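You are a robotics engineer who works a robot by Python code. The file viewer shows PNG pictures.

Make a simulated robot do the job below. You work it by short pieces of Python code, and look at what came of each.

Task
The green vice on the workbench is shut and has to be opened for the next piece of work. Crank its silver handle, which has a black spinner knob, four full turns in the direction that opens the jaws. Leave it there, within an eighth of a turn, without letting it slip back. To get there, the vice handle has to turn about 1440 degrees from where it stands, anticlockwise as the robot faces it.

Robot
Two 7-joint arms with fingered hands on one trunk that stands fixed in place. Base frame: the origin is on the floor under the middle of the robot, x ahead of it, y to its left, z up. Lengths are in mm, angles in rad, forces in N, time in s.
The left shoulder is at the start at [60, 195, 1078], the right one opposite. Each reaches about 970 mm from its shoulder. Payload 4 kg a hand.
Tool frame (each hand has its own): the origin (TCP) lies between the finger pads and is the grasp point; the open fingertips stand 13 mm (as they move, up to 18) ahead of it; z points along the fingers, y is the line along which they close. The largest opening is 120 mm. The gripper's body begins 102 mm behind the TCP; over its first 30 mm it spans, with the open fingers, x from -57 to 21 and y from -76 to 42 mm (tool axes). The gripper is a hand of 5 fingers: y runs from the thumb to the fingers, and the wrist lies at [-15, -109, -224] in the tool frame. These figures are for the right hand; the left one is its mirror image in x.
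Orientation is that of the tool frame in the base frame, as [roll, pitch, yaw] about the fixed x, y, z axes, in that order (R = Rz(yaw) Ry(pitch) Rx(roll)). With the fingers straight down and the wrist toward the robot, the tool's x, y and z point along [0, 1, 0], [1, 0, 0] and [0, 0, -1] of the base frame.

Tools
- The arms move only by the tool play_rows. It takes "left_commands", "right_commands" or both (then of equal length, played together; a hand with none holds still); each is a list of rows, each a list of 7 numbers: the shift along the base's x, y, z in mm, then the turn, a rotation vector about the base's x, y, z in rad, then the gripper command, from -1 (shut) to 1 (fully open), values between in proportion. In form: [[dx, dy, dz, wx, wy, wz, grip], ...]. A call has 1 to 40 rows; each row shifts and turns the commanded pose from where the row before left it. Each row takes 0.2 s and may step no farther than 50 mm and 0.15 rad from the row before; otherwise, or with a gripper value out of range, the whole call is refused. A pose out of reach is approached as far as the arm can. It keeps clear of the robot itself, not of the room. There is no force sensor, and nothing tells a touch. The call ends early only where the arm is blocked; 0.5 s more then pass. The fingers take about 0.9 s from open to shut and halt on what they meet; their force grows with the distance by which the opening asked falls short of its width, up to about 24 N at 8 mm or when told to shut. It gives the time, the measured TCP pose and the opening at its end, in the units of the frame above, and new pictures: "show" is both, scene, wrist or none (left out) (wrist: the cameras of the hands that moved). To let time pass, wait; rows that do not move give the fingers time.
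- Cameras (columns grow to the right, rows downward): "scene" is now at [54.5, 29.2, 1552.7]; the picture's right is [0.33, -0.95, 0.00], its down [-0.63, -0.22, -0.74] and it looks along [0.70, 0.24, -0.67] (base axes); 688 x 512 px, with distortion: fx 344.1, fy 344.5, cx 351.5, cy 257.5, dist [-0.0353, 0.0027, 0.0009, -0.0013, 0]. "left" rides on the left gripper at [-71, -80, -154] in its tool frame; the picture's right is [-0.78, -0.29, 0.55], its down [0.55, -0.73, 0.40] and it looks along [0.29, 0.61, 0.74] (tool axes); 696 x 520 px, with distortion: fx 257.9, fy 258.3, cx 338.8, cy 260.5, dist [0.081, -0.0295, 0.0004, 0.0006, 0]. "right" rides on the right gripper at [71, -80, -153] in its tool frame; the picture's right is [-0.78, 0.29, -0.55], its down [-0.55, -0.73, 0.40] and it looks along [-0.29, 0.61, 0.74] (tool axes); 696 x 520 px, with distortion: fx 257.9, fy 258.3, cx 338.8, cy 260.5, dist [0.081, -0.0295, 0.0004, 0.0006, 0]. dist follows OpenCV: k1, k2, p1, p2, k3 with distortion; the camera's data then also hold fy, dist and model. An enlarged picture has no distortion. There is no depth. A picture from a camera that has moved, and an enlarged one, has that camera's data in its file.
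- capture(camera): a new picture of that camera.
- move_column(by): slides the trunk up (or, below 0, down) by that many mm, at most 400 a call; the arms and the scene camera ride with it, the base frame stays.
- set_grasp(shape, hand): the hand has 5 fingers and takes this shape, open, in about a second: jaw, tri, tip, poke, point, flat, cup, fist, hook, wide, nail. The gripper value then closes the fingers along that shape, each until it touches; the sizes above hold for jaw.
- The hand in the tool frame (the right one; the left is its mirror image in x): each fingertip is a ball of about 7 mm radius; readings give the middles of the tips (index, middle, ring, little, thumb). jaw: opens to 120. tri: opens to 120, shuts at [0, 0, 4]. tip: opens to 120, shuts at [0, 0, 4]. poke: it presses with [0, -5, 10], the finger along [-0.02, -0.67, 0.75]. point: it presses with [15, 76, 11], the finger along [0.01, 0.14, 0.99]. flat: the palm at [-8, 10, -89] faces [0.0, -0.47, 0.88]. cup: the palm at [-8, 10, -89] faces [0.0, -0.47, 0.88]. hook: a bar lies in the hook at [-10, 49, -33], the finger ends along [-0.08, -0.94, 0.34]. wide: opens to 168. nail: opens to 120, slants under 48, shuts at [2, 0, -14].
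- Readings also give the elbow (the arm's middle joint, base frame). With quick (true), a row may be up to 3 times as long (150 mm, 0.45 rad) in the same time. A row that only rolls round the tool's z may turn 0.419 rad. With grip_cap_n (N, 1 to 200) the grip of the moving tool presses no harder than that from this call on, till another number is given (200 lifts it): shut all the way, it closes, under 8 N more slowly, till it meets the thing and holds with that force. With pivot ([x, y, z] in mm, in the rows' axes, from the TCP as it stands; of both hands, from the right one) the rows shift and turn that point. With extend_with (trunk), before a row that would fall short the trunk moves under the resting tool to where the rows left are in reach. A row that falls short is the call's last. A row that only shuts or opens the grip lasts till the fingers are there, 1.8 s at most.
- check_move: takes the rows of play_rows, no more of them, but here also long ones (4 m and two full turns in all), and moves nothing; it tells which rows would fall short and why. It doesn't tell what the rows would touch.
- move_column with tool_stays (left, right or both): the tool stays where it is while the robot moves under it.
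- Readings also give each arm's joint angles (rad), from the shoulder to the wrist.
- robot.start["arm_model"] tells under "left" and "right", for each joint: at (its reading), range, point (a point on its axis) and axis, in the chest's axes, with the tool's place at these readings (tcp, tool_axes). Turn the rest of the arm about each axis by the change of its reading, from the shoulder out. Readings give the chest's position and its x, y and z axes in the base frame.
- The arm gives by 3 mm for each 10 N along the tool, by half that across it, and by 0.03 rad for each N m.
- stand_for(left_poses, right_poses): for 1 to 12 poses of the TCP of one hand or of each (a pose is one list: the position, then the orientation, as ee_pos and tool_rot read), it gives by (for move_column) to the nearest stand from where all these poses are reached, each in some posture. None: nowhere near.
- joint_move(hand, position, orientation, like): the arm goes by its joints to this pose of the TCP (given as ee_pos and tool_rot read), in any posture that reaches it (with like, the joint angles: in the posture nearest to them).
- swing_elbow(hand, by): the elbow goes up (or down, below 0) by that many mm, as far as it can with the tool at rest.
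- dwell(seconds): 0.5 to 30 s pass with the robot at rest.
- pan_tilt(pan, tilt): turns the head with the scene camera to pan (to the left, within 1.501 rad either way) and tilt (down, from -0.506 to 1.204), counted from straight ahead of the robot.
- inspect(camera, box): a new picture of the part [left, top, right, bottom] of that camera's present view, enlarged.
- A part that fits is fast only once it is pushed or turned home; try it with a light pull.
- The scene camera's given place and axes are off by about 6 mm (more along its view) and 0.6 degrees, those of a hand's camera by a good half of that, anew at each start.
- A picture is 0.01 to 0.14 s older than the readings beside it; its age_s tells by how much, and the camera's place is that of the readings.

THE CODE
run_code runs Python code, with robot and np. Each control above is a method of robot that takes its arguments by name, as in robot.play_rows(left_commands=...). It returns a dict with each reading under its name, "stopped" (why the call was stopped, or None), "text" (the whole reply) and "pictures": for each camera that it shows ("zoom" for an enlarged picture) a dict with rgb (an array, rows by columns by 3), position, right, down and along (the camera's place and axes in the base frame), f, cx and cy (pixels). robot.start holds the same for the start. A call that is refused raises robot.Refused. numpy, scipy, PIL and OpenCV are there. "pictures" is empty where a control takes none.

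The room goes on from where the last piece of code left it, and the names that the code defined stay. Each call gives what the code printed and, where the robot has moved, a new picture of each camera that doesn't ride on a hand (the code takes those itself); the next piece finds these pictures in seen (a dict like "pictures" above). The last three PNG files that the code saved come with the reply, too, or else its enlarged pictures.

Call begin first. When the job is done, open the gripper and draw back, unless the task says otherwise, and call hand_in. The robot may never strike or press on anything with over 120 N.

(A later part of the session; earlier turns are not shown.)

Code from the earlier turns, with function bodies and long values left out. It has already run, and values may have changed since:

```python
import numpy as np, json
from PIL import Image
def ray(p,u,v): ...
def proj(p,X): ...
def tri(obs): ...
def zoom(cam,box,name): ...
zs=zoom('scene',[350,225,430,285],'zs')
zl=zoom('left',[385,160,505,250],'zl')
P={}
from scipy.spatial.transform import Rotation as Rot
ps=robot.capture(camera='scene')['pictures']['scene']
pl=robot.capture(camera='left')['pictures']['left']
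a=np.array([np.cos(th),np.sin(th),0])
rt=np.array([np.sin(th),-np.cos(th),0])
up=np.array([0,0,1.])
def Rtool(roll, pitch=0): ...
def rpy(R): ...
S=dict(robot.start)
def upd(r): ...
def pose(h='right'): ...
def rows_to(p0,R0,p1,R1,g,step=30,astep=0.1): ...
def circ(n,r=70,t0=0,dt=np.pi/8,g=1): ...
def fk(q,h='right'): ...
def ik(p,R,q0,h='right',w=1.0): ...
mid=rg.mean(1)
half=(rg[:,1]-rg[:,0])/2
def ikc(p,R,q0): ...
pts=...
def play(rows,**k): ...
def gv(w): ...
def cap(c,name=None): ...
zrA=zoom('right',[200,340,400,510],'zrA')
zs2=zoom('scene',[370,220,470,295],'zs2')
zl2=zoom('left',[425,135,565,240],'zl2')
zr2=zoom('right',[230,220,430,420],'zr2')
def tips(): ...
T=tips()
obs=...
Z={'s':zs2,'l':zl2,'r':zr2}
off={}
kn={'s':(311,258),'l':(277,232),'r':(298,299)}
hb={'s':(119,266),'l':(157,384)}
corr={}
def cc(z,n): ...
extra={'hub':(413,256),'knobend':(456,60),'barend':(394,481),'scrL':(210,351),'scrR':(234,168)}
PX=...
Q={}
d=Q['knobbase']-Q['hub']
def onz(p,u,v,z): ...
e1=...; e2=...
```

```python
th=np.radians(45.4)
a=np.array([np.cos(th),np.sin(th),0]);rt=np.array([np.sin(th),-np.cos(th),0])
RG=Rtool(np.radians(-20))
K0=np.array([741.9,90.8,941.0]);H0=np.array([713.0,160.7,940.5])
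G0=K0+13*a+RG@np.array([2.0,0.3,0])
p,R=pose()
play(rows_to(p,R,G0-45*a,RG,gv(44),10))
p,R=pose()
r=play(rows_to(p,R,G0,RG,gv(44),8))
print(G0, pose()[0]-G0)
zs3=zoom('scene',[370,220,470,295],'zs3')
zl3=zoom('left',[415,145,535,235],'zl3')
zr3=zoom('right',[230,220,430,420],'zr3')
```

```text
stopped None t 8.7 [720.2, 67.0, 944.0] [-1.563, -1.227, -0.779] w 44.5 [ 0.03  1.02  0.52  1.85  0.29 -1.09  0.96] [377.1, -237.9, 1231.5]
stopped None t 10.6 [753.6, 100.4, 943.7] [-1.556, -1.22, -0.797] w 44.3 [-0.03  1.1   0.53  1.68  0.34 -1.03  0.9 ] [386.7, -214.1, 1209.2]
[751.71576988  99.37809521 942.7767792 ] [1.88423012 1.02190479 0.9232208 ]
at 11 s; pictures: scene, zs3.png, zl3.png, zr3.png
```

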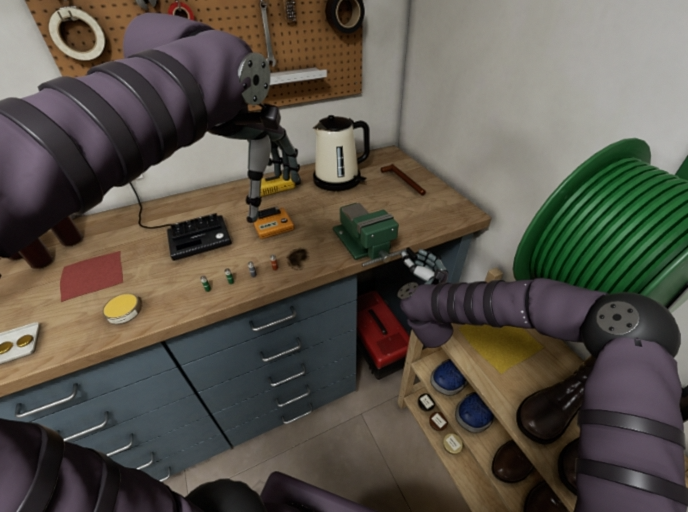

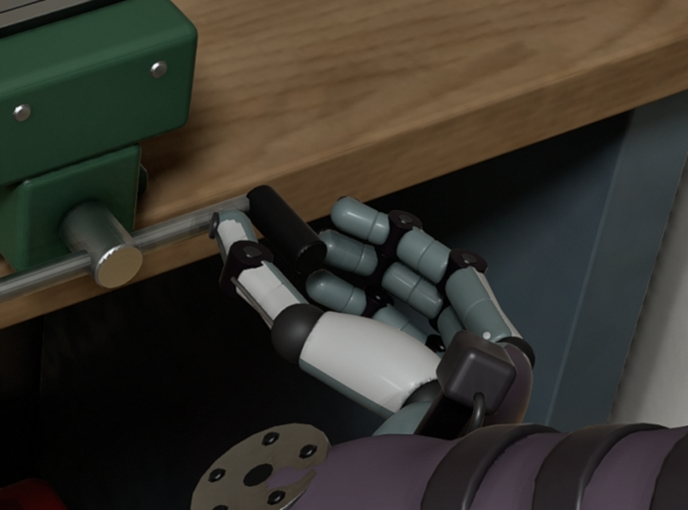

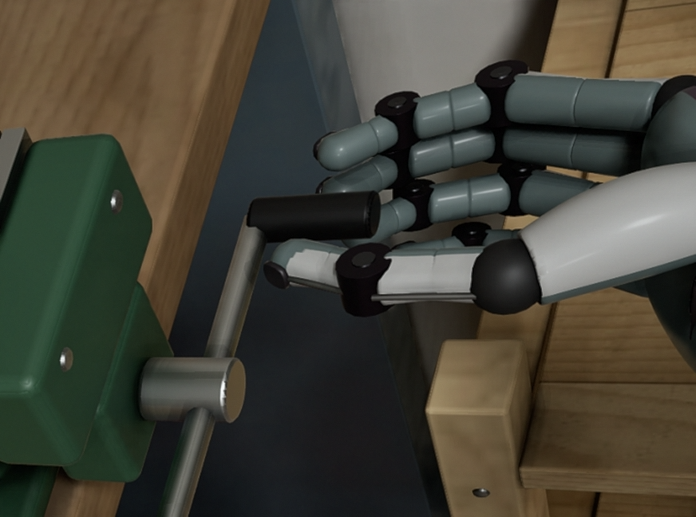

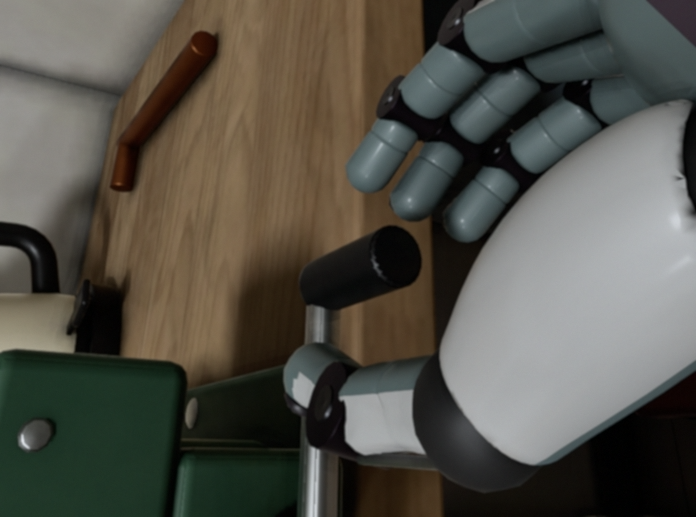

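```python
print(proj(cc(zr3,'r'),K0), proj(cc(zl3,'l'),K0),proj(cc(zs3,'s'),K0))
print(tri([(cc(zr3,'r'),396,257),(cc(zl3,'l'),373,214),(cc(zs3,'s'),311,258)]))
play([[-0.8,-0.2,-0.6,0,0,0,gv(44)],[0,0,0,0,0,0,gv(26)]])
r=play([[0,0,0,0,0,0,-1],[0,0,0,0,0,0,-1]],grip_cap_n=20)
print(S['right_fingertips'])
zs3=zoom('scene',[370,220,470,295],'zs3')
zl3=zoom('left',[415,145,535,235],'zl3')
zr3=zoom('right',[230,220,430,420],'zr3')
```

```text
[401.81018141 253.0205999 ] [375.44977762 205.41571098] [311.88296827 257.37268112]
(array([740.8,  92. , 941.4]), [1.2, 1.7, 1.1])
stopped None t 11.9 [752.6, 99.7, 942.4] [-1.556, -1.218, -0.797] w 27.0 [-0.03  1.1   0.53  1.68  0.34 -1.03  0.9 ] [386.7, -214.1, 1209.2]
stopped None t 14.0 [752.5, 100.1, 942.5] [-1.556, -1.22, -0.798] w 8.4 [-0.03  1.1   0.53  1.68  0.34 -1.03  0.9 ] [385.0, -212.1, 1210.7]
[[5.6, 11.5, 4.5], [-11.4, 9.0, 5.2], [-26.9, 5.6, -0.5], [-41.6, 7.9, -15.4], [-0.4, -13.1, 2.6]]
at 14 s; pictures: scene, zs3.png, zl3.png, zr3.png
```

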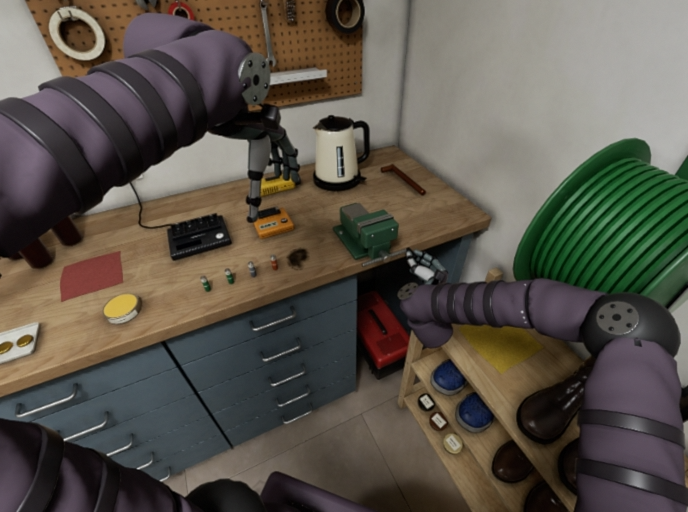

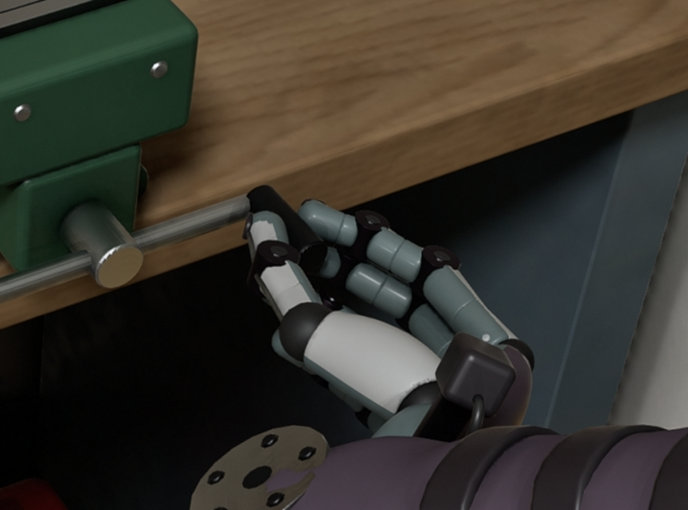

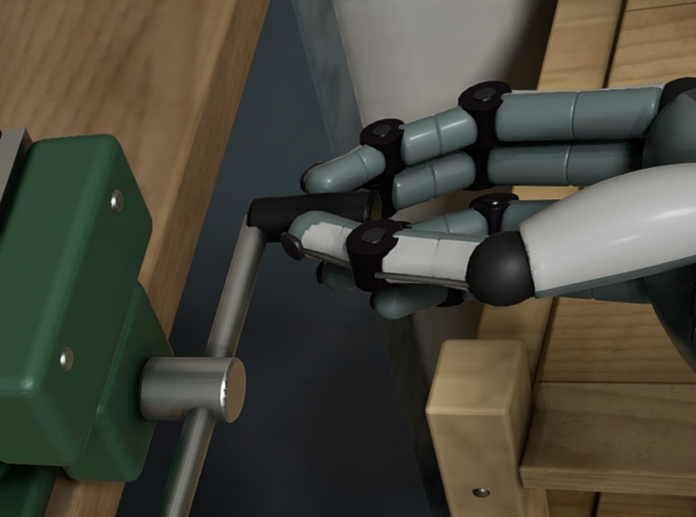

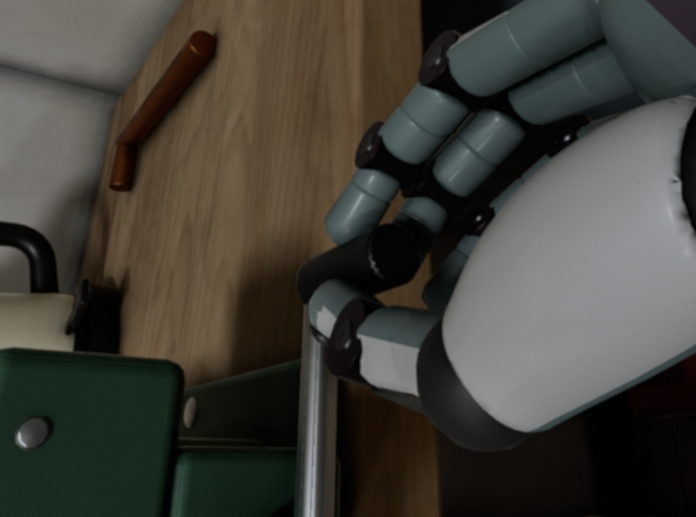

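```python
ang=0.0;RAD=69.7;pitch=4.0;ax_done=0.0
Gs=pose()[0].copy()
def crank(deg,step=10,**k):
    global ang,ax_done
    n=int(np.ceil(abs(deg)/step));rows=[]
    for i in range(n):
        t1=np.radians(ang+deg*i/n);t2=np.radians(ang+deg*(i+1)/n)
        d=RAD*((np.cos(t2)-np.cos(t1))*rt+(np.sin(t2)-np.sin(t1))*up)-a*pitch*deg/n/360
        rows.append(list(d)+[0,0,0,-1])
    chk=robot.check_move(right_commands=[[float(x) for x in rw] for rw in rows])['text']
    if not chk.startswith('every'): print(chk);return None
    r=play(rows,**k);ang+=deg;ax_done+=pitch*deg/360
    report();return r
def report():
    t=np.radians(ang);exp=Gs+RAD*((np.cos(t)-1)*rt+np.sin(t)*up)-a*ax_done
    e=pose()[0]-exp;rad=np.cos(t)*rt+np.sin(t)*up;tan=-np.sin(t)*rt+np.cos(t)*up
    print('ang',ang,'err rad/tan/ax',np.round([e@rad,e@tan,e@a],1),'tips',[S['right_fingertips'][i] for i in(0,1,4)])
def look():
    global zs3,zl3,zr3
    zs3=zoom('scene',[335,195,455,285],'zs3')
    zl3=zoom('left',[380,150,520,255],'zl3')
    zr3=zoom('right',[230,220,430,420],'zr3')
crank(45,5);look()
```

```text
stopped None t 16.3 [740.3, 109.6, 992.8] [-1.554, -1.224, -0.807] w 3.4 [-0.07  1.    0.56  1.72  0.45 -1.03  0.84] [370.5, -212.8, 1247.6]
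ang 45.0 err rad/tan/ax [ 4.3 -2.9 -1.3] tips [[4.9, 6.0, 4.3], [-11.8, 13.3, 7.3], [4.5, -4.3, 0.6]]
at 17 s; pictures: scene, zs3.png, zl3.png, zr3.png
```

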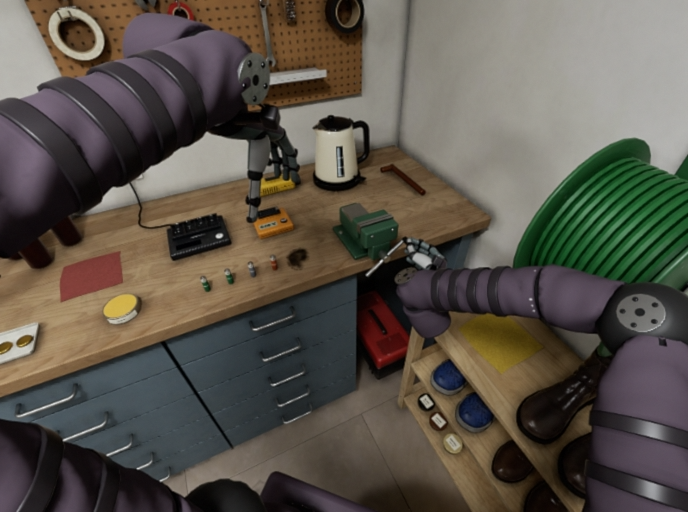

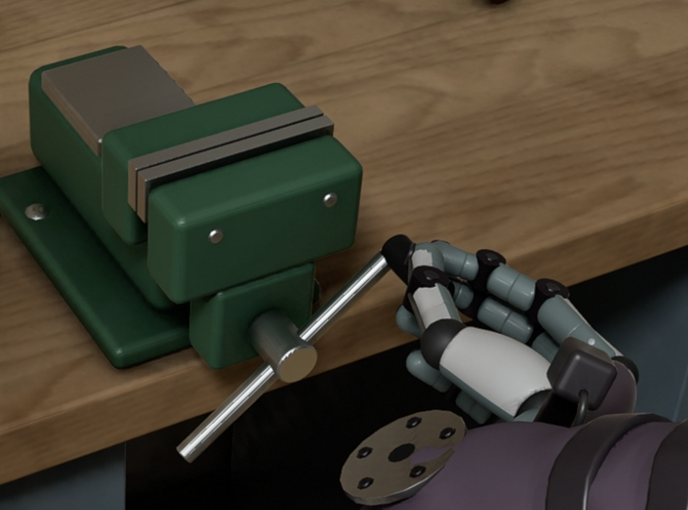

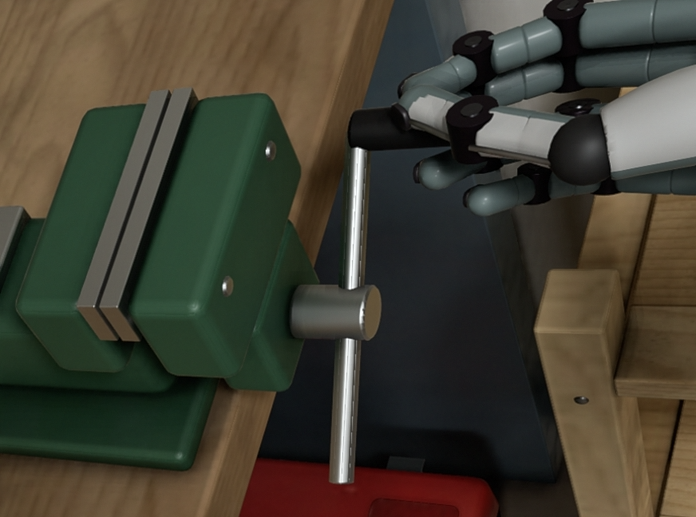

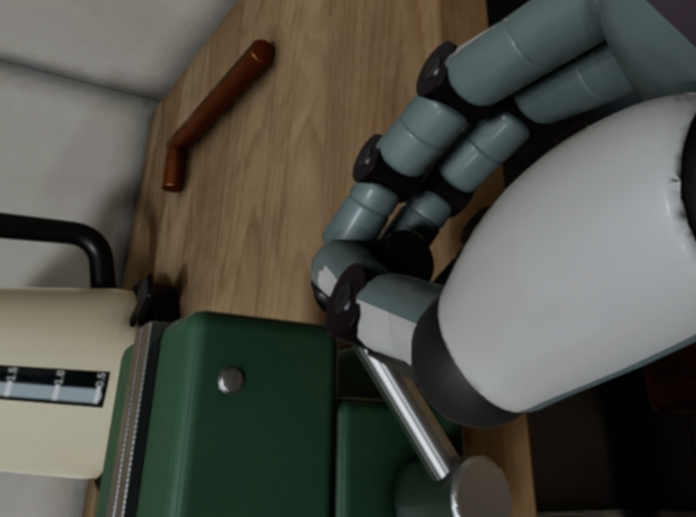

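```python
def meas(sh,lh,sb,lb):
    h,e1=tri([(cc(zs3,'s'),*sh),(cc(zl3,'l'),*lh)]);b,e2=tri([(cc(zs3,'s'),*sb),(cc(zl3,'l'),*lb)])
    d=h-b;A=np.degrees(np.arctan2(d@up,d@rt))
    print('hub',h,e1,'rel H0',np.round([(h-H0)@rt,(h-H0)@up,(h-H0)@a],1),'barend',b,e2,'len',np.hypot(d@rt,d@up).round(1),'angle',A.round(1));return h,A
h,A=meas((297,363),(371,313),(186,453),(342,480))
p,R=pose()
k=H0+RAD*(np.cos(np.radians(A))*rt+np.sin(np.radians(A))*up)-31*a
print('knob end in tool',(R.T@(k-p)).round(1), proj(cc(zr3,'r'),k), S['right_fingertips'])
```

```text
hub [712.4 161.3 939.8] [1.6, 1.6] rel H0 [-0.8 -0.7  0. ] barend [679.8 204.8 897. ] [2.5, 2.5] len 68.7 angle 38.5
knob end in tool [ -8.5   2.4 -13.8] [416.34738067 254.16060603] [[4.9, 6.0, 4.3], [-11.8, 13.3, 7.3], [-26.8, 3.2, -0.3], [-41.9, 5.9, -15.1], [4.5, -4.3, 0.6]]
at 17 s; pictures: none, as the robot has not moved
```

```python
p1,R1=pose()
r=play([[0,0,0,0,0,0,gv(44)],[0,0,0,0,0,0,gv(44)]]);report()
p2,R2=pose();print(p2-p1,Rot.from_matrix(R2@R1.T).as_rotvec())
look()
```

```text
stopped None t 17.9 [737.4, 113.2, 990.7] [-1.56, -1.22, -0.793] w 43.7 [-0.07  1.    0.56  1.72  0.45 -1.02  0.84] [371.9, -213.4, 1246.9]
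ang 45.0 err rad/tan/ax [-0.4 -1.1 -0.8] tips [[6.2, 28.7, 5.5], [-10.1, 29.0, 4.4], [0.5, -30.4, 4.3]]
[-2.9  3.6 -2.1] [0.00144075 0.00425784 0.00836126]
at 18 s; pictures: scene, zs3.png, zl3.png, zr3.png
```

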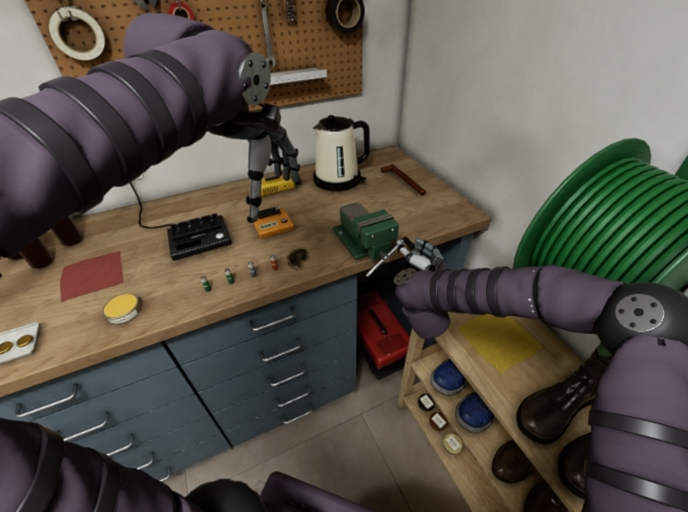

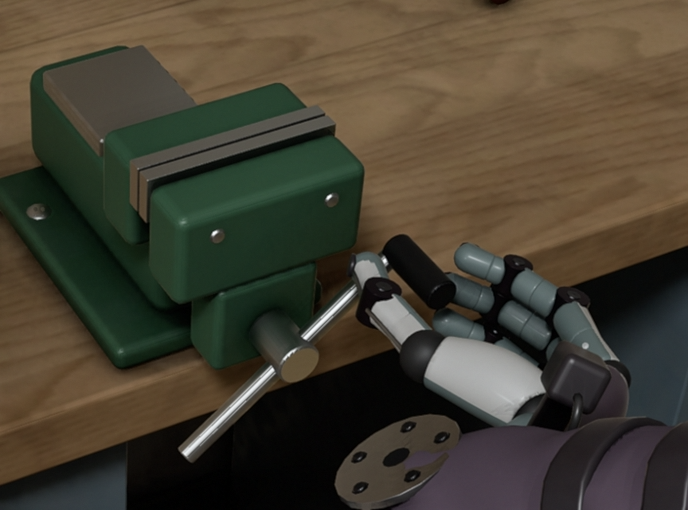

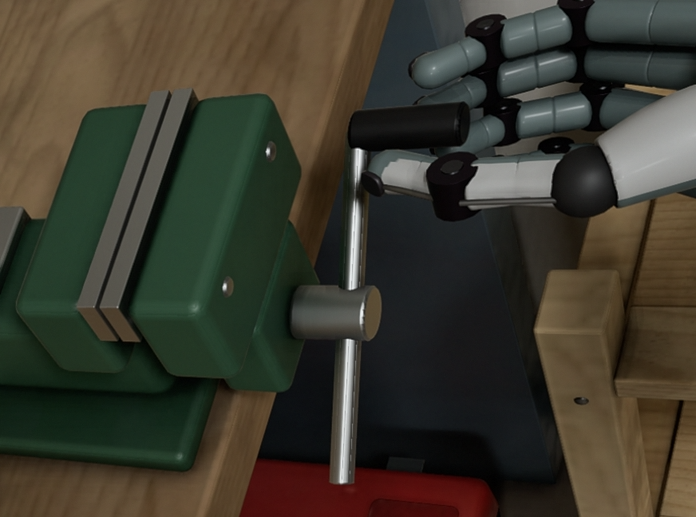

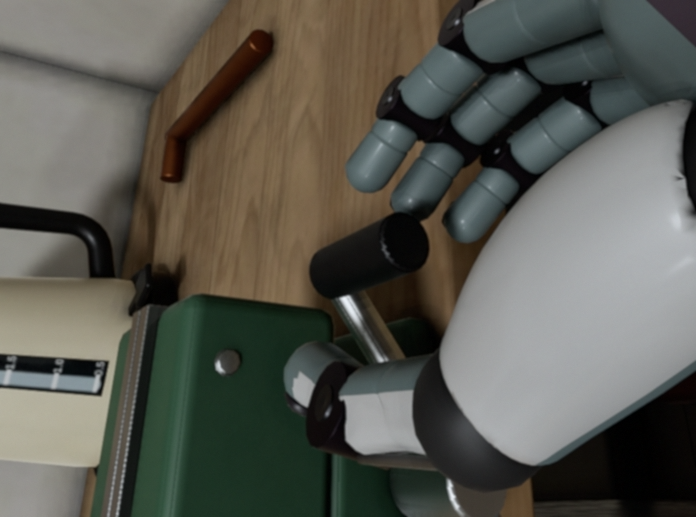

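```python
k,e=tri([(cc(zs3,'s'),441,295),(cc(zl3,'l'),462,124),(cc(zr3,'r'),405,243)]);d=k-H0
print(k,e,'r',np.hypot(d@rt,d@up),'ang',np.degrees(np.arctan2(d@up,d@rt)),'ax',d@a)
ang=float(np.degrees(np.arctan2(d@up,d@rt)));ax_done=0.4
p,R=pose();print('in tool',R.T@(k-p))
KT=np.array([-1.0,0,-15.0])   # wanted knob end in the tool frame
tgt=k-RG@KT
play(rows_to(p,RG,tgt,RG,gv(44),5))
print(pose()[0]-tgt)
t=np.radians(ang);Gs=tgt-RAD*((np.cos(t)-1)*rt+np.sin(t)*up)+a*ax_done
GW=gv(5)
play([[0,0,0,0,0,0,gv(20)],[0,0,0,0,0,0,GW],[0,0,0,0,0,0,GW]],grip_cap_n=200);report()
def crank(deg,step=10,**k):
    global ang,ax_done
    n=int(np.ceil(abs(deg)/step));rows=[]
    for i in range(n):
        t1=np.radians(ang+deg*i/n);t2=np.radians(ang+deg*(i+1)/n)
        d=RAD*((np.cos(t2)-np.cos(t1))*rt+(np.sin(t2)-np.sin(t1))*up)-a*pitch*deg/n/360
        rows.append(list(d)+[0,0,0,GW])
    rows=[[float(x) for x in rw] for rw in rows]
    chk=robot.check_move(right_commands=rows)['text']
    if not chk.startswith('every'): print(chk);return None
    r=upd(robot.play_rows(right_commands=rows,**k));ang+=deg;ax_done+=pitch*deg/360
    if r['stopped']: print('STOPPED',r['stopped'])
    report();return r
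for i in range(4): crank(15,5)
look()
```

```text
[730.4 102.6 984. ] [0.6, 1.2, 0.7] r 68.70825725263589 ang 39.28007139492894 ax -29.151250149961083
in tool [ -5.38470126   4.64733277 -12.4762691 ]
stopped None t 18.7 [740.7, 113.5, 987.4] [-1.56, -1.22, -0.793] w 44.3 [-0.06  1.01  0.56  1.71  0.44 -1.02  0.85] [372.3, -212.9, 1242.2]
[-0.47582305  0.4597598   2.46030738]
stopped None t 21.1 [740.6, 113.3, 985.7] [-1.568, -1.219, -0.786] w 11.6 [-0.07  1.01  0.56  1.71  0.44 -1.02  0.85] [372.3, -212.9, 1242.2]
ang 39.28007139492894 err rad/tan/ax [ 0.   1.  -0.2] tips [[7.0, 12.9, 4.1], [-10.3, 10.4, 3.8], [0.1, -10.9, 3.4]]
ang 54.28007139492894 err rad/tan/ax [ 0.7 -2.2 -0.1] tips [[5.6, 13.4, 4.7], [-11.6, 12.0, 4.8], [-2.1, -10.0, 3.4]]
ang 69.28007139492894 err rad/tan/ax [ 2.3 -1.9 -0.5] tips [[5.6, 13.4, 4.7], [-11.2, 12.9, 4.4], [-1.1, -10.1, 3.9]]
ang 84.28007139492894 err rad/tan/ax [ 4.8 -1.7 -0.4] tips [[6.8, 10.2, 3.5], [-11.2, 12.9, 4.4], [1.3, -10.2, 2.3]]
ang 99.28007139492894 err rad/tan/ax [ 6.8 -3.   0.8] tips [[6.1, 8.1, 2.7], [-10.8, 12.2, 4.4], [1.3, -10.2, 2.3]]
at 25 s; pictures: scene, zs3.png, zl3.png, zr3.png
```

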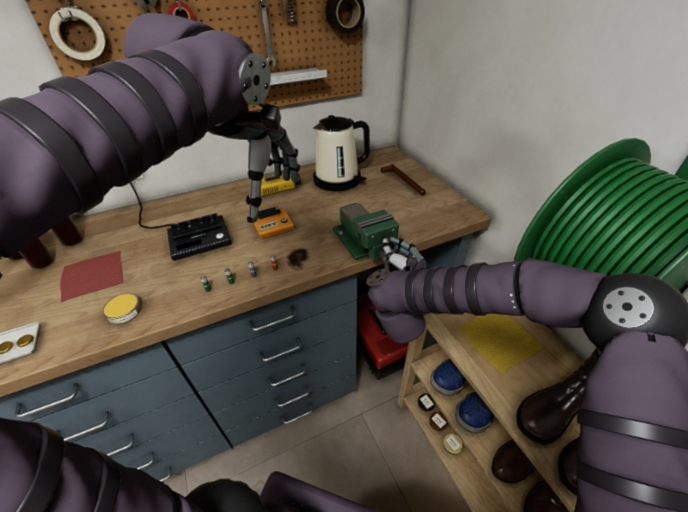

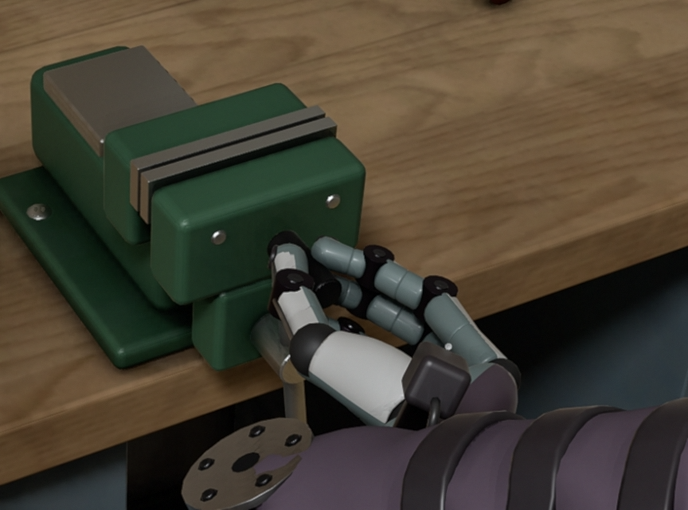

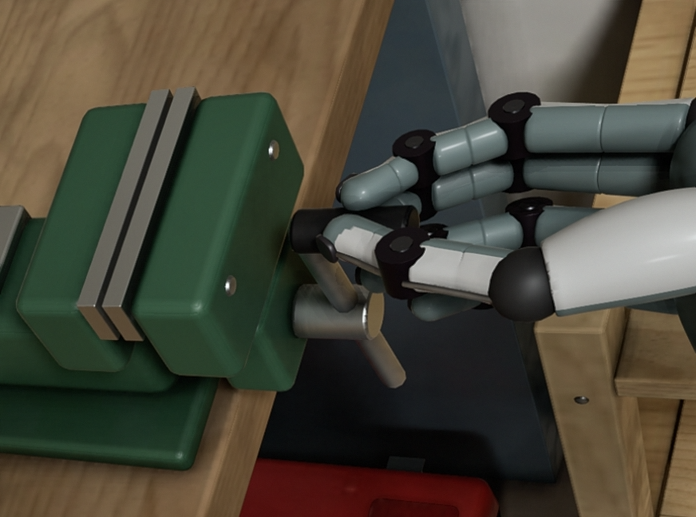

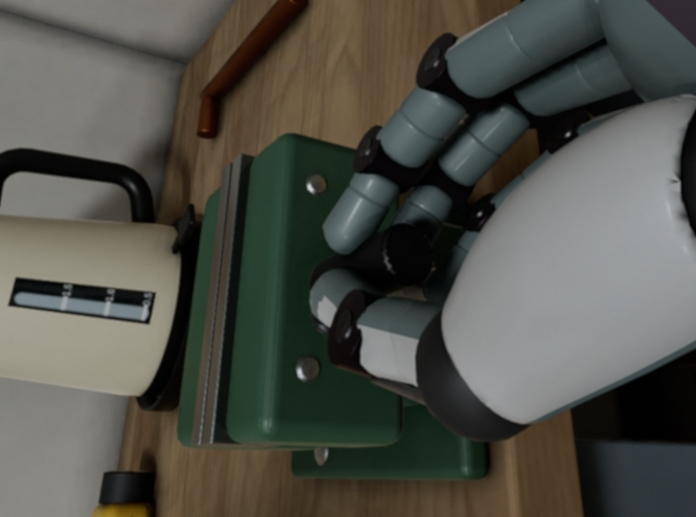

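```python
r=play([[0,0,0,0,0,0,gv(44)],[0,0,0,0,0,0,gv(44)]]);report()
look()
q=np.array(S['right_joint angles'])
for lo,hi in [(-65,25),(-80,40)]:
  for f0 in [90,180,270,360]:
    out=[]
    for s in [0,0.5,1]:
        f=np.radians(f0+(hi-lo)*s);R=Rtool(np.radians(lo+(hi-lo)*s))
        k=H0+RAD*(np.cos(f)*rt+np.sin(f)*up)-40*a
        q,e=ikc(k-R@KT,R,q)
        out.append((round(e,1),(half-np.abs(q-mid)).min().round(2),q[5].round(2),fk(q)[2][3].round().tolist()))
    print(lo,hi,f0,out)
```

```text
stopped None t 26.7 [694.2, 158.9, 1010.1] [-1.568, -1.22, -0.787] w 43.0 [-0.16  0.99  0.6   1.77  0.55 -1.13  0.82] [361.4, -188.4, 1264.8]
ang 99.28007139492894 err rad/tan/ax [0.6 0.4 0.3] tips [[6.1, 29.4, 5.2], [-12.1, 29.3, 4.3], [0.3, -30.8, 4.1]]
-65 25 90 [(np.float64(0.0), np.float64(0.9), np.float64(-0.53), [346.0, -243.0, 1282.0]), (np.float64(0.0), np.float64(0.78), np.float64(-0.98), [286.0, -49.0, 1309.0]), (np.float64(0.0), np.float64(0.61), np.float64(-1.38), [244.0, 86.0, 1191.0])]
-65 25 180 [(np.float64(0.0), np.float64(0.8), np.float64(-0.64), [351.0, -167.0, 1279.0]), (np.float64(0.0), np.float64(0.85), np.float64(-1.1), [322.0, -17.0, 1239.0]), (np.float64(0.0), np.float64(0.51), np.float64(-1.48), [320.0, 39.0, 1136.0])]
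-65 25 270 [(np.float64(0.0), np.float64(0.88), np.float64(-0.63), [392.0, -221.0, 1201.0]), (np.float64(0.0), np.float64(0.9), np.float64(-1.05), [375.0, -116.0, 1222.0]), (np.float64(0.0), np.float64(0.61), np.float64(-1.4), [340.0, -10.0, 1192.0])]
-65 25 360 [(np.float64(0.0), np.float64(0.99), np.float64(-0.4), [368.0, -248.0, 1245.0]), (np.float64(0.0), np.float64(0.83), np.float64(-0.92), [336.0, -132.0, 1293.0]), (np.float64(0.0), np.float64(0.66), np.float64(-1.35), [281.0, 20.0, 1253.0])]
-80 40 90 [(np.float64(0.0), np.float64(0.95), np.float64(0.05), [285.0, -133.0, 1346.0]), (np.float64(0.0), np.float64(0.79), np.float64(-1.0), [285.0, -35.0, 1301.0]), (np.float64(0.0), np.float64(0.45), np.float64(-1.55), [263.0, 91.0, 1133.0])]
-80 40 180 [(np.float64(0.0), np.float64(0.84), np.float64(-0.5), [366.0, -213.0, 1256.0]), (np.float64(0.0), np.float64(0.83), np.float64(-1.11), [334.0, -28.0, 1228.0]), (np.float64(0.0), np.float64(0.41), np.float64(-1.6), [343.0, 15.0, 1117.0])]
-80 40 270 [(np.float64(0.0), np.float64(0.94), np.float64(-0.42), [391.0, -247.0, 1194.0]), (np.float64(0.0), np.float64(0.89), np.float64(-1.02), [374.0, -130.0, 1230.0]), (np.float64(0.0), np.float64(0.48), np.float64(-1.52), [338.0, -12.0, 1200.0])]
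-80 40 360 [(np.float64(0.0), np.float64(1.06), np.float64(-0.02), [352.0, -202.0, 1280.0]), (np.float64(0.0), np.float64(0.82), np.float64(-0.91), [324.0, -121.0, 1303.0]), (np.float64(0.0), np.float64(0.53), np.float64(-1.48), [260.0, 63.0, 1217.0])]
at 27 s; pictures: scene, zs3.png, zl3.png, zr3.png
```

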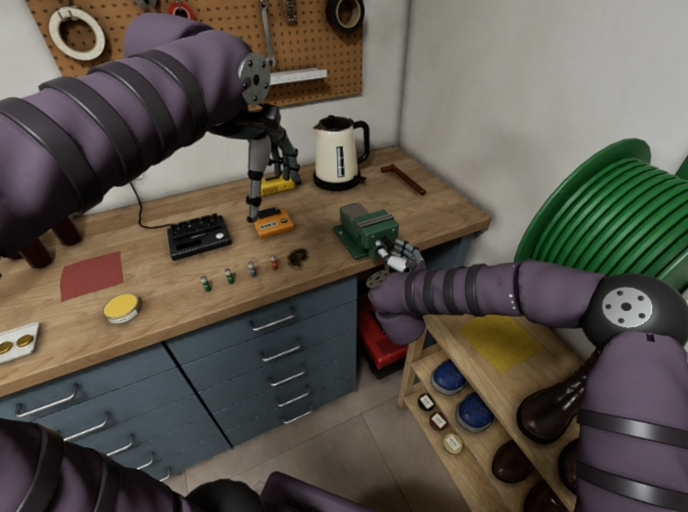

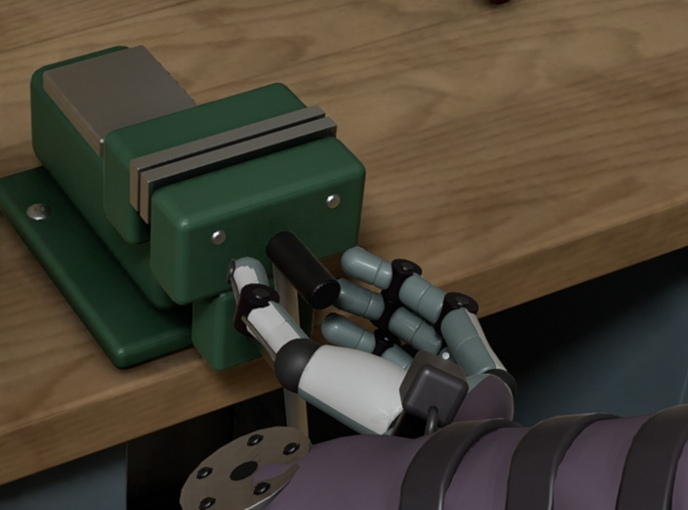

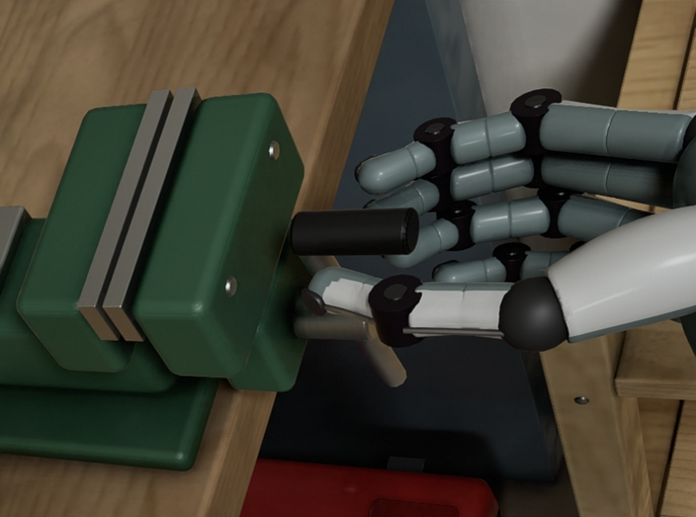

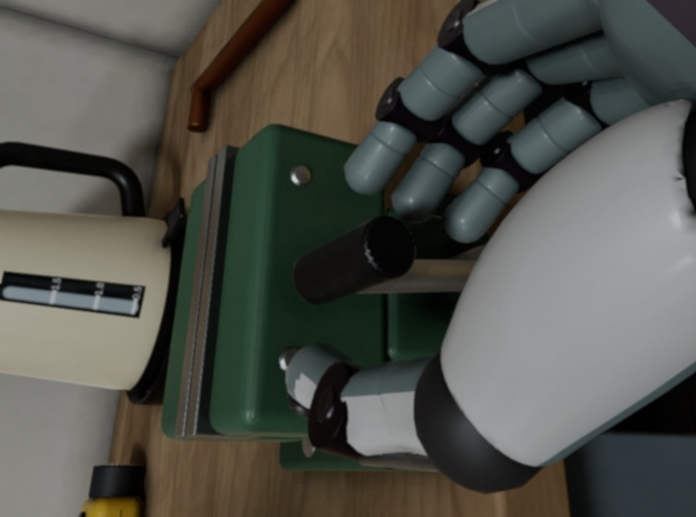

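```python
def kinfo(obs):
    k,e=tri(obs);d=k-H0;A=float(np.degrees(np.arctan2(d@up,d@rt)))
    print('knob',k,e,'r',np.hypot(d@rt,d@up).round(1),'ang',round(A,1),'ax',(d@a).round(1),'in tool',(pose()[1].T@(k-pose()[0])).round(1));return A
t=np.radians(ang);cmd_p=Gs+RAD*((np.cos(t)-1)*rt+np.sin(t)*up)-a*ax_done;cmd_R=RG.copy();roll=-20.0
ang=kinfo([(cc(zs3,'s'),325,293),(cc(zl3,'l'),411,231),(cc(zr3,'r'),391,247)])
AX0=-29.6;pitch=4.0
def knob(A): 
    t=np.radians(A);return H0+RAD*(np.cos(t)*rt+np.sin(t)*up)+a*(AX0-pitch*A/360)
def hand(A,ro,back=0):
    R=Rtool(np.radians(ro));return knob(A)-R@KT-a*back,R
def follow(poses,g):
    global cmd_p,cmd_R
    rows=[];p,R=cmd_p,cmd_R
    for p1,R1 in poses:
        rows.append([float(x) for x in list(p1-p)+list(Rot.from_matrix(R1@R.T).as_rotvec())+[g]]);p,R=p1,R1
    chk=robot.check_move(right_commands=rows)['text']
    if not chk.startswith('every'): raise RuntimeError(chk)
    r=upd(robot.play_rows(right_commands=rows));cmd_p,cmd_R=p,R
    if r['stopped']: raise RuntimeError(r['text'])
def grip(g,n=2): follow([(cmd_p,cmd_R)]*n,g)
def report(tag=''):
    t=np.radians(ang);p,R=pose();e=p-cmd_p;rad=np.cos(t)*rt+np.sin(t)*up;tan=-np.sin(t)*rt+np.cos(t)*up
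    print(tag,'ang %.0f roll %.0f'%(ang,roll),'err',np.round([e@rad,e@tan,e@a],1),'w',S['right_grip_width'],'tips',[S['right_fingertips'][i][:2] for i in(0,1,4)],'q',np.round(S['right_joint angles'],1),'el',np.round(S['right_elbow']))
    return np.array([e@rad,e@tan,e@a])
OPEN=gv(44)
def rollto(ro,step=7.5):
    global roll
    n=int(np.ceil(abs(ro-roll)/step))
    follow([hand(ang,roll+(ro-roll)*(i+1)/n) for i in range(n)],OPEN);roll=ro
def stroke(deg,step=5):
    global roll,ang
    n=int(np.ceil(abs(deg)/step))
    follow([hand(ang+deg*(i+1)/n,roll+deg*(i+1)/n) for i in range(n)],GW);roll+=deg;ang+=deg
rollto(-70);report('back')
grip(gv(20),1);grip(GW);report('grip')
for i in range(3): stroke(30);report('stroke')
look()
```

```text
knob [ 682.7  147.  1011.2] [1.1, 1.3, 0.8] r 71.7 ang 99.6 ax -31.0 in tool [  1.1  -0.1 -16.5]
back ang 100 roll -70 err [-0.2  0.3 -1.3] w 43.0 tips [[6.1, 29.4], [-12.1, 29.3], [0.3, -30.8]] q [ 0.1  0.9  0.8  1.6  1.2 -0.6  0.8] el [ 360. -261. 1250.]
grip ang 100 roll -70 err [3.6 1.2 0.9] w 8.4 tips [[6.1, 13.1], [-10.5, 7.0], [0.0, -10.8]] q [ 0.1  0.9  0.8  1.6  1.2 -0.6  0.8] el [ 362. -262. 1252.]
stroke ang 130 roll -40 err [ 1.  -0.7  1.3] w 8.2 tips [[7.1, 13.6], [-11.2, 9.2], [1.0, -12.3]] q [-0.1  1.   0.7  1.8  0.7 -1.   0.9] el [ 366. -195. 1260.]
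stroke ang 160 roll -10 err [ 1.3 -2.3  1. ] w 7.2 tips [[7.1, 13.6], [-11.2, 8.3], [1.0, -12.3]] q [-0.3  1.1  0.5  1.8  0.5 -1.3  0.8] el [ 368. -127. 1234.]
stroke ang 190 roll 20 err [ 1.1 -1.9  0.6] w 7.2 tips [[5.6, 13.0], [-10.9, 7.6], [0.3, -12.5]] q [-0.4  1.3  0.3  1.7  0.2 -1.6  0.7] el [ 369.  -68. 1190.]
at 38 s; pictures: scene, zs3.png, zl3.png, zr3.png
```

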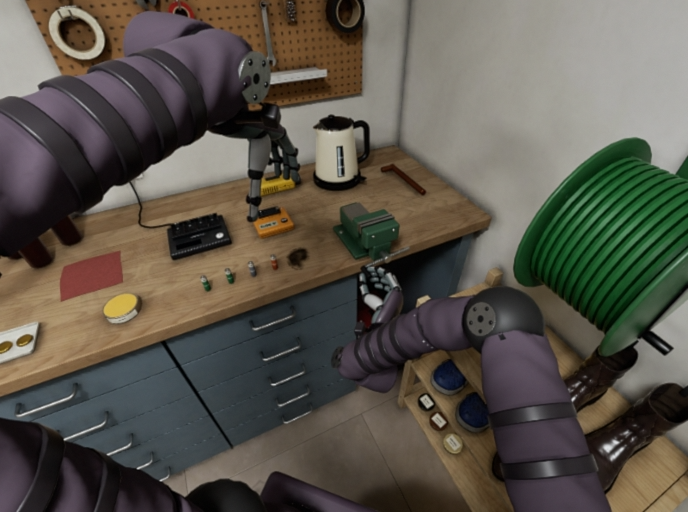

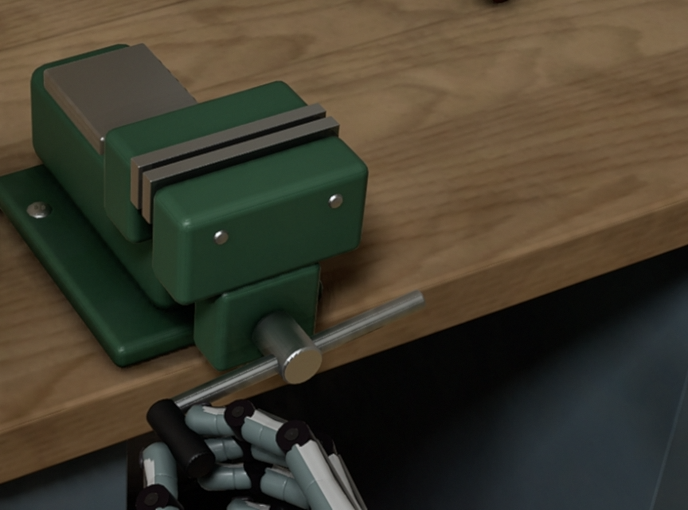

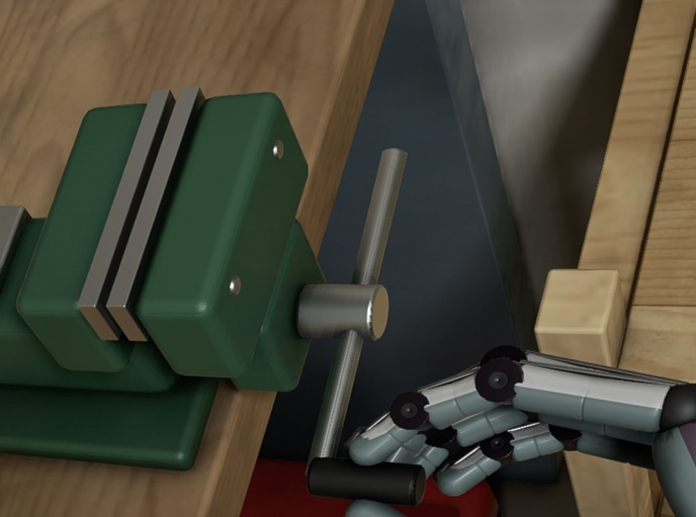

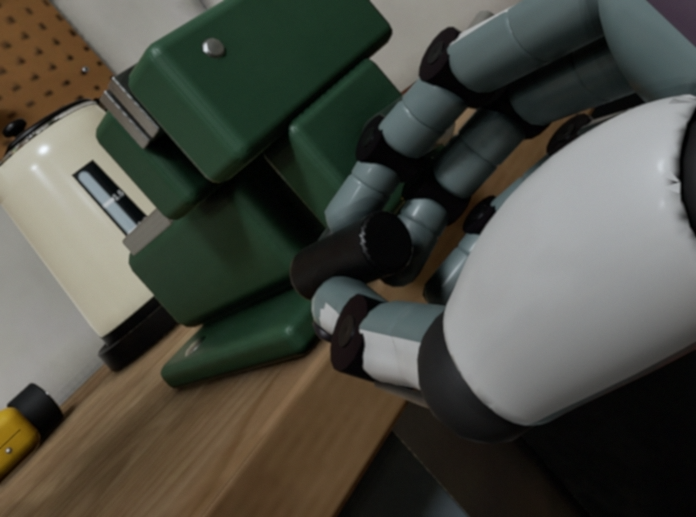

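```python
def along_axis(z,X0,uv):
    s=np.linspace(-10,60,701);d=[np.linalg.norm(proj(z,X0-a*x)-uv) for x in s];i=int(np.argmin(d));return s[i].round(1),round(d[i],1)
def ref(z,uv,X):  # point on the ray nearest X
    o,d=ray(z,*uv);return o+d*((X-o)@d)
SL=ref(zl,(231,277),Q['scrL']);SR=ref(zl,(281,119),Q['scrR']);HB=ref(zl,(400,309),H0)
print('38:',along_axis(zl3,SL,(227,286)),along_axis(zl3,SR,(270,151)),along_axis(zl3,HB,(371,313)))
print('99:',along_axis(zl3,SL,(231,286)),along_axis(zl3,SR,(274,150)))
print('188:',along_axis(zl3,SL,(235,286)),along_axis(zl3,SR,(278,149)),along_axis(zl3,HB,(379,312)))
grip(OPEN);report('open')
def look():
    global zs3,zl3,zr3
    zs3=zoom('scene',[330,200,440,290],'zs3')
    zl3=zoom('left',[375,155,520,265],'zl3')
    zr3=zoom('right',[230,220,430,420],'zr3')
look()
```

```text
38: (np.float64(-0.1), np.float64(7.2)) (np.float64(-0.3), np.float64(8.3)) (np.float64(-0.6), np.float64(6.7))
99: (np.float64(1.4), np.float64(7.2)) (np.float64(1.3), np.float64(7.6))
188: (np.float64(2.9), np.float64(7.2)) (np.float64(2.9), np.float64(6.9)) (np.float64(2.5), np.float64(5.6))
open ang 190 roll 20 err [ 2.1 -0.1  0.3] w 44.4 tips [[5.9, 29.3], [-10.8, 29.0], [-0.6, -31.1]] q [-0.4  1.3  0.3  1.7  0.2 -1.6  0.7] el [ 369.  -69. 1189.]
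at 39 s; pictures: scene, zs3.png, zl3.png, zr3.png
```

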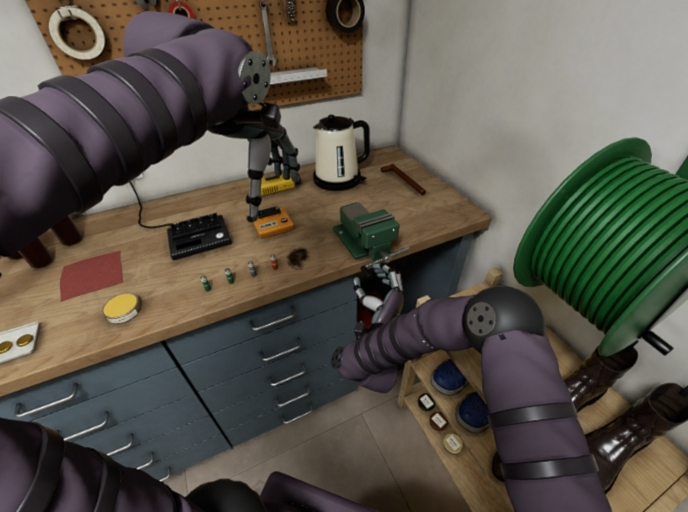

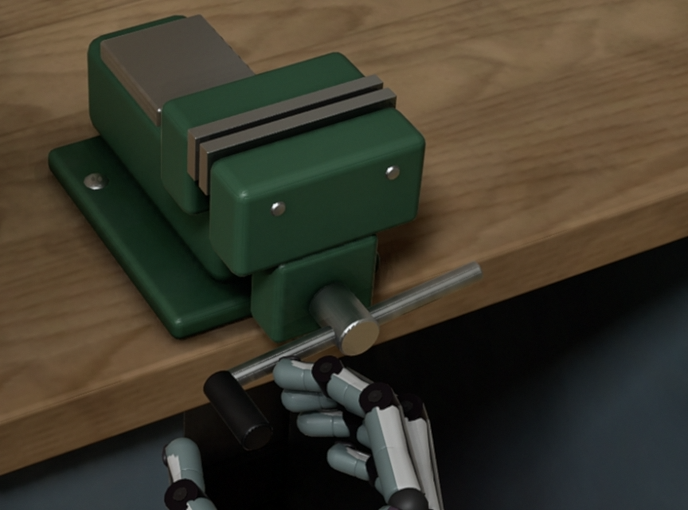

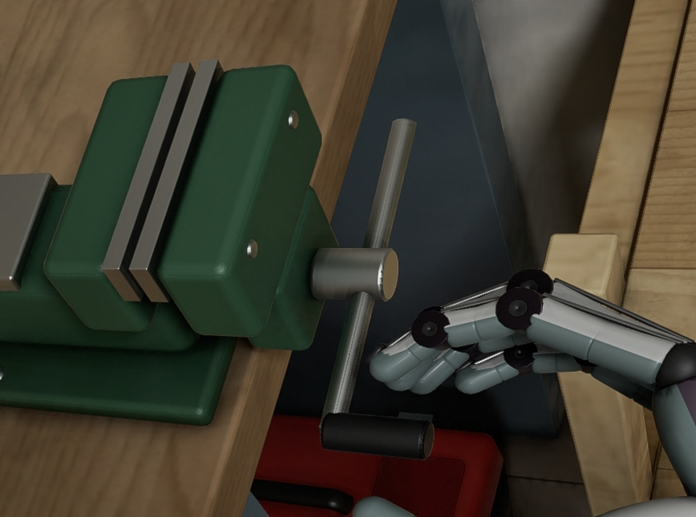

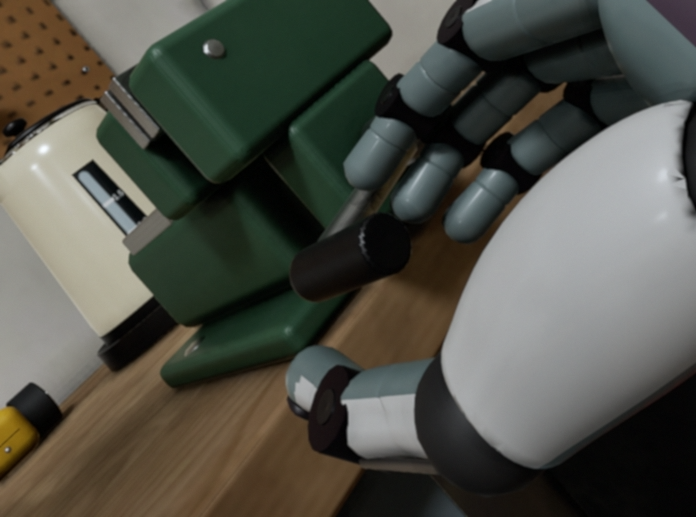

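```python
A=kinfo([(cc(zs3,'s'),258,437),(cc(zl3,'l'),428,440),(cc(zr3,'r'),386,241)])
pitch=7.3;AX0=-29.3;RAD=70.0
print('model ax',AX0-pitch*ang/360)
ang=A%360
def cycle(deg=90,r0=-70,lag=1.5):
    global ang
    rollto(r0)
    grip(gv(20),1);grip(GW);e=report('grip')
    if S['right_grip_width']<5.5: raise RuntimeError('missed')
    stroke(deg);e=report('strk')
    if S['right_grip_width']<5.5 or abs(e[0])>5: raise RuntimeError('check')
    grip(OPEN);ang-=lag
cycle();cycle();report('open');look()
```

```text
knob [639.4 187.2 933.2] [1.7, 1.9, 0.4] r 71.4 ang -174.1 ax -32.8 in tool [  3.3   1.4 -16.4]
model ax -33.14461685960667
grip ang 186 roll -70 err [ 0.2 -1.2 -0.5] w 7.5 tips [[5.7, 11.6], [-11.5, 11.0], [0.3, -12.7]] q [ 0.   1.1  0.8  1.7  0.9 -0.7  1.1] el [ 389. -228. 1209.]
strk ang 276 roll 20 err [-1.4 -2.  -0.1] w 8.3 tips [[5.9, 11.1], [-11.1, 9.7], [0.1, -12.3]] q [-0.3  1.4  0.2  1.6  0.1 -1.6  0.8] el [ 393.  -94. 1144.]
Traceback (most recent call last):
  File "code22", line 13, in <module>
    cycle();cycle();report('open');look()
            ~~~~~^^
  File "code22", line 7, in cycle
    rollto(r0)
    ~~~~~~^^^^
  File "code20", line 29, in rollto
    follow([hand(ang,roll+(ro-roll)*(i+1)/n) for i in range(n)],OPEN);roll=ro
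    ~~~~~~^^^^^^^^^^^^^^^^^^^^^^^^^^^^^^^^^^^^^^^^^^^^^^^^^^^^^^^^^^^
  File "code20", line 19, in follow
    if r['stopped']: raise RuntimeError(r['text'])
                     ^^^^^^^^^^^^^^^^^^^^^^^^^^^^^
RuntimeError: clock: 53.1
left_ee_pos: [471.8, 314.8, 1252.0]
left_tool_rot: [-3.14, 0.001, 1.57]
left_grip_width: 119.5
left_shape: jaw
left_fingertips: [[-6.0, 67.1, 4.8], [10.5, 67.2, 5.2], [27.8, 67.9, 1.0], [43.5, 69.1, -18.4], [0.2, -67.2, 2.4]]
left_joint angles: [0.08, -0.262, 0.239, 1.805, -0.382, 1.004, 0.161]
left_elbow: [3.3, 305.4, 1410.5]
right_ee_pos: [703.0, 144.4, 872.3]
right_tool_rot: [-1.565, -0.787, -0.788]
right_grip_width: 42.4
right_shape: jaw
right_fingertips: [[6.2, 29.4, 4.4], [-10.7, 30.0, 4.2], [-27.7, 29.7, 0.2], [-42.6, 33.0, -14.4], [0.8, -30.0, 3.8]]
right_joint angles: [-0.026, 1.187, 0.583, 1.698, 0.468, -0.916, 1.136]
right_elbow: [397.6, -199.9, 1185.7]
right joints allow a turn about the tool's z of: [3.665, -5.411]
trunk travel left (down, up): [-499.0, 91.0]
chest position: [1.3, 1.8, 1076.3]
chest axes: [[1.0, 0.0001, -0.0014], [-0.0001, 1.0, -0.0013], [0.0014, 0.0013, 1.0]]
head pan, tilt: [0.333, 0.73]
stopped in row 11 (right hand): the arm was blocked; the commanded pose is now the measured one
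at 53 s; pictures: scene
```

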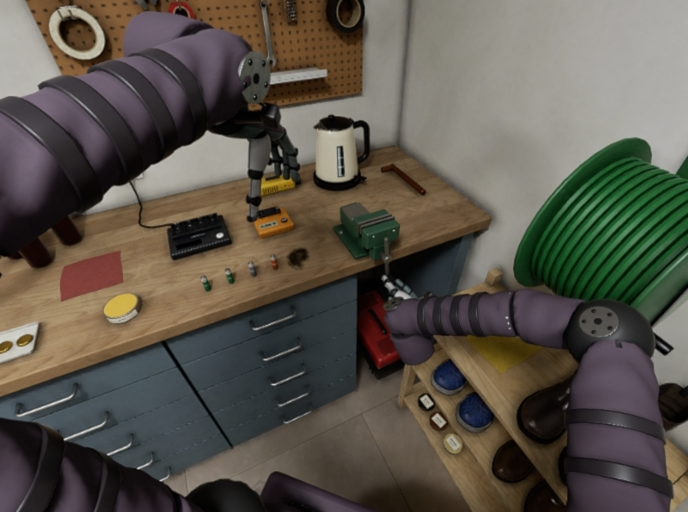

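```python
cmd_p,cmd_R=pose();roll=float(np.degrees(np.arctan2(cmd_R[:,1]@up,cmd_R[:,1]@rt)));print(roll,ang,cmd_p-hand(ang,roll)[0])
pl4=cap('left');pr4=cap('right')
r=upd(robot.pan_tilt(pan=-0.45,tilt=0.75));ps4=r['pictures']['scene'];Image.fromarray(ps4['rgb']).save('ps4.png')
print({k:v for k,v in ps4.items() if k!='rgb'})
```

```text
-44.9072901564564 274.36934747653413 [-0.3526048   2.08367112  0.88830571]
{'position': array([  50.8,  -35.7, 1550.3]), 'right': array([-0.4339, -0.901 ,  0.0019]), 'down': array([-0.6145,  0.2944, -0.732 ]), 'along': array([ 0.6589, -0.3187, -0.6813]), 'f': 344.1, 'cx': 351.5, 'cy': 257.5, 'fy': 344.5, 'dist': array([-0.0353,  0.0027,  0.0009, -0.0013,  0.    ]), 'model': 'radial', 'age_s': 0.046}
at 55 s; pictures: scene, left.png, right.png, ps4.png
```

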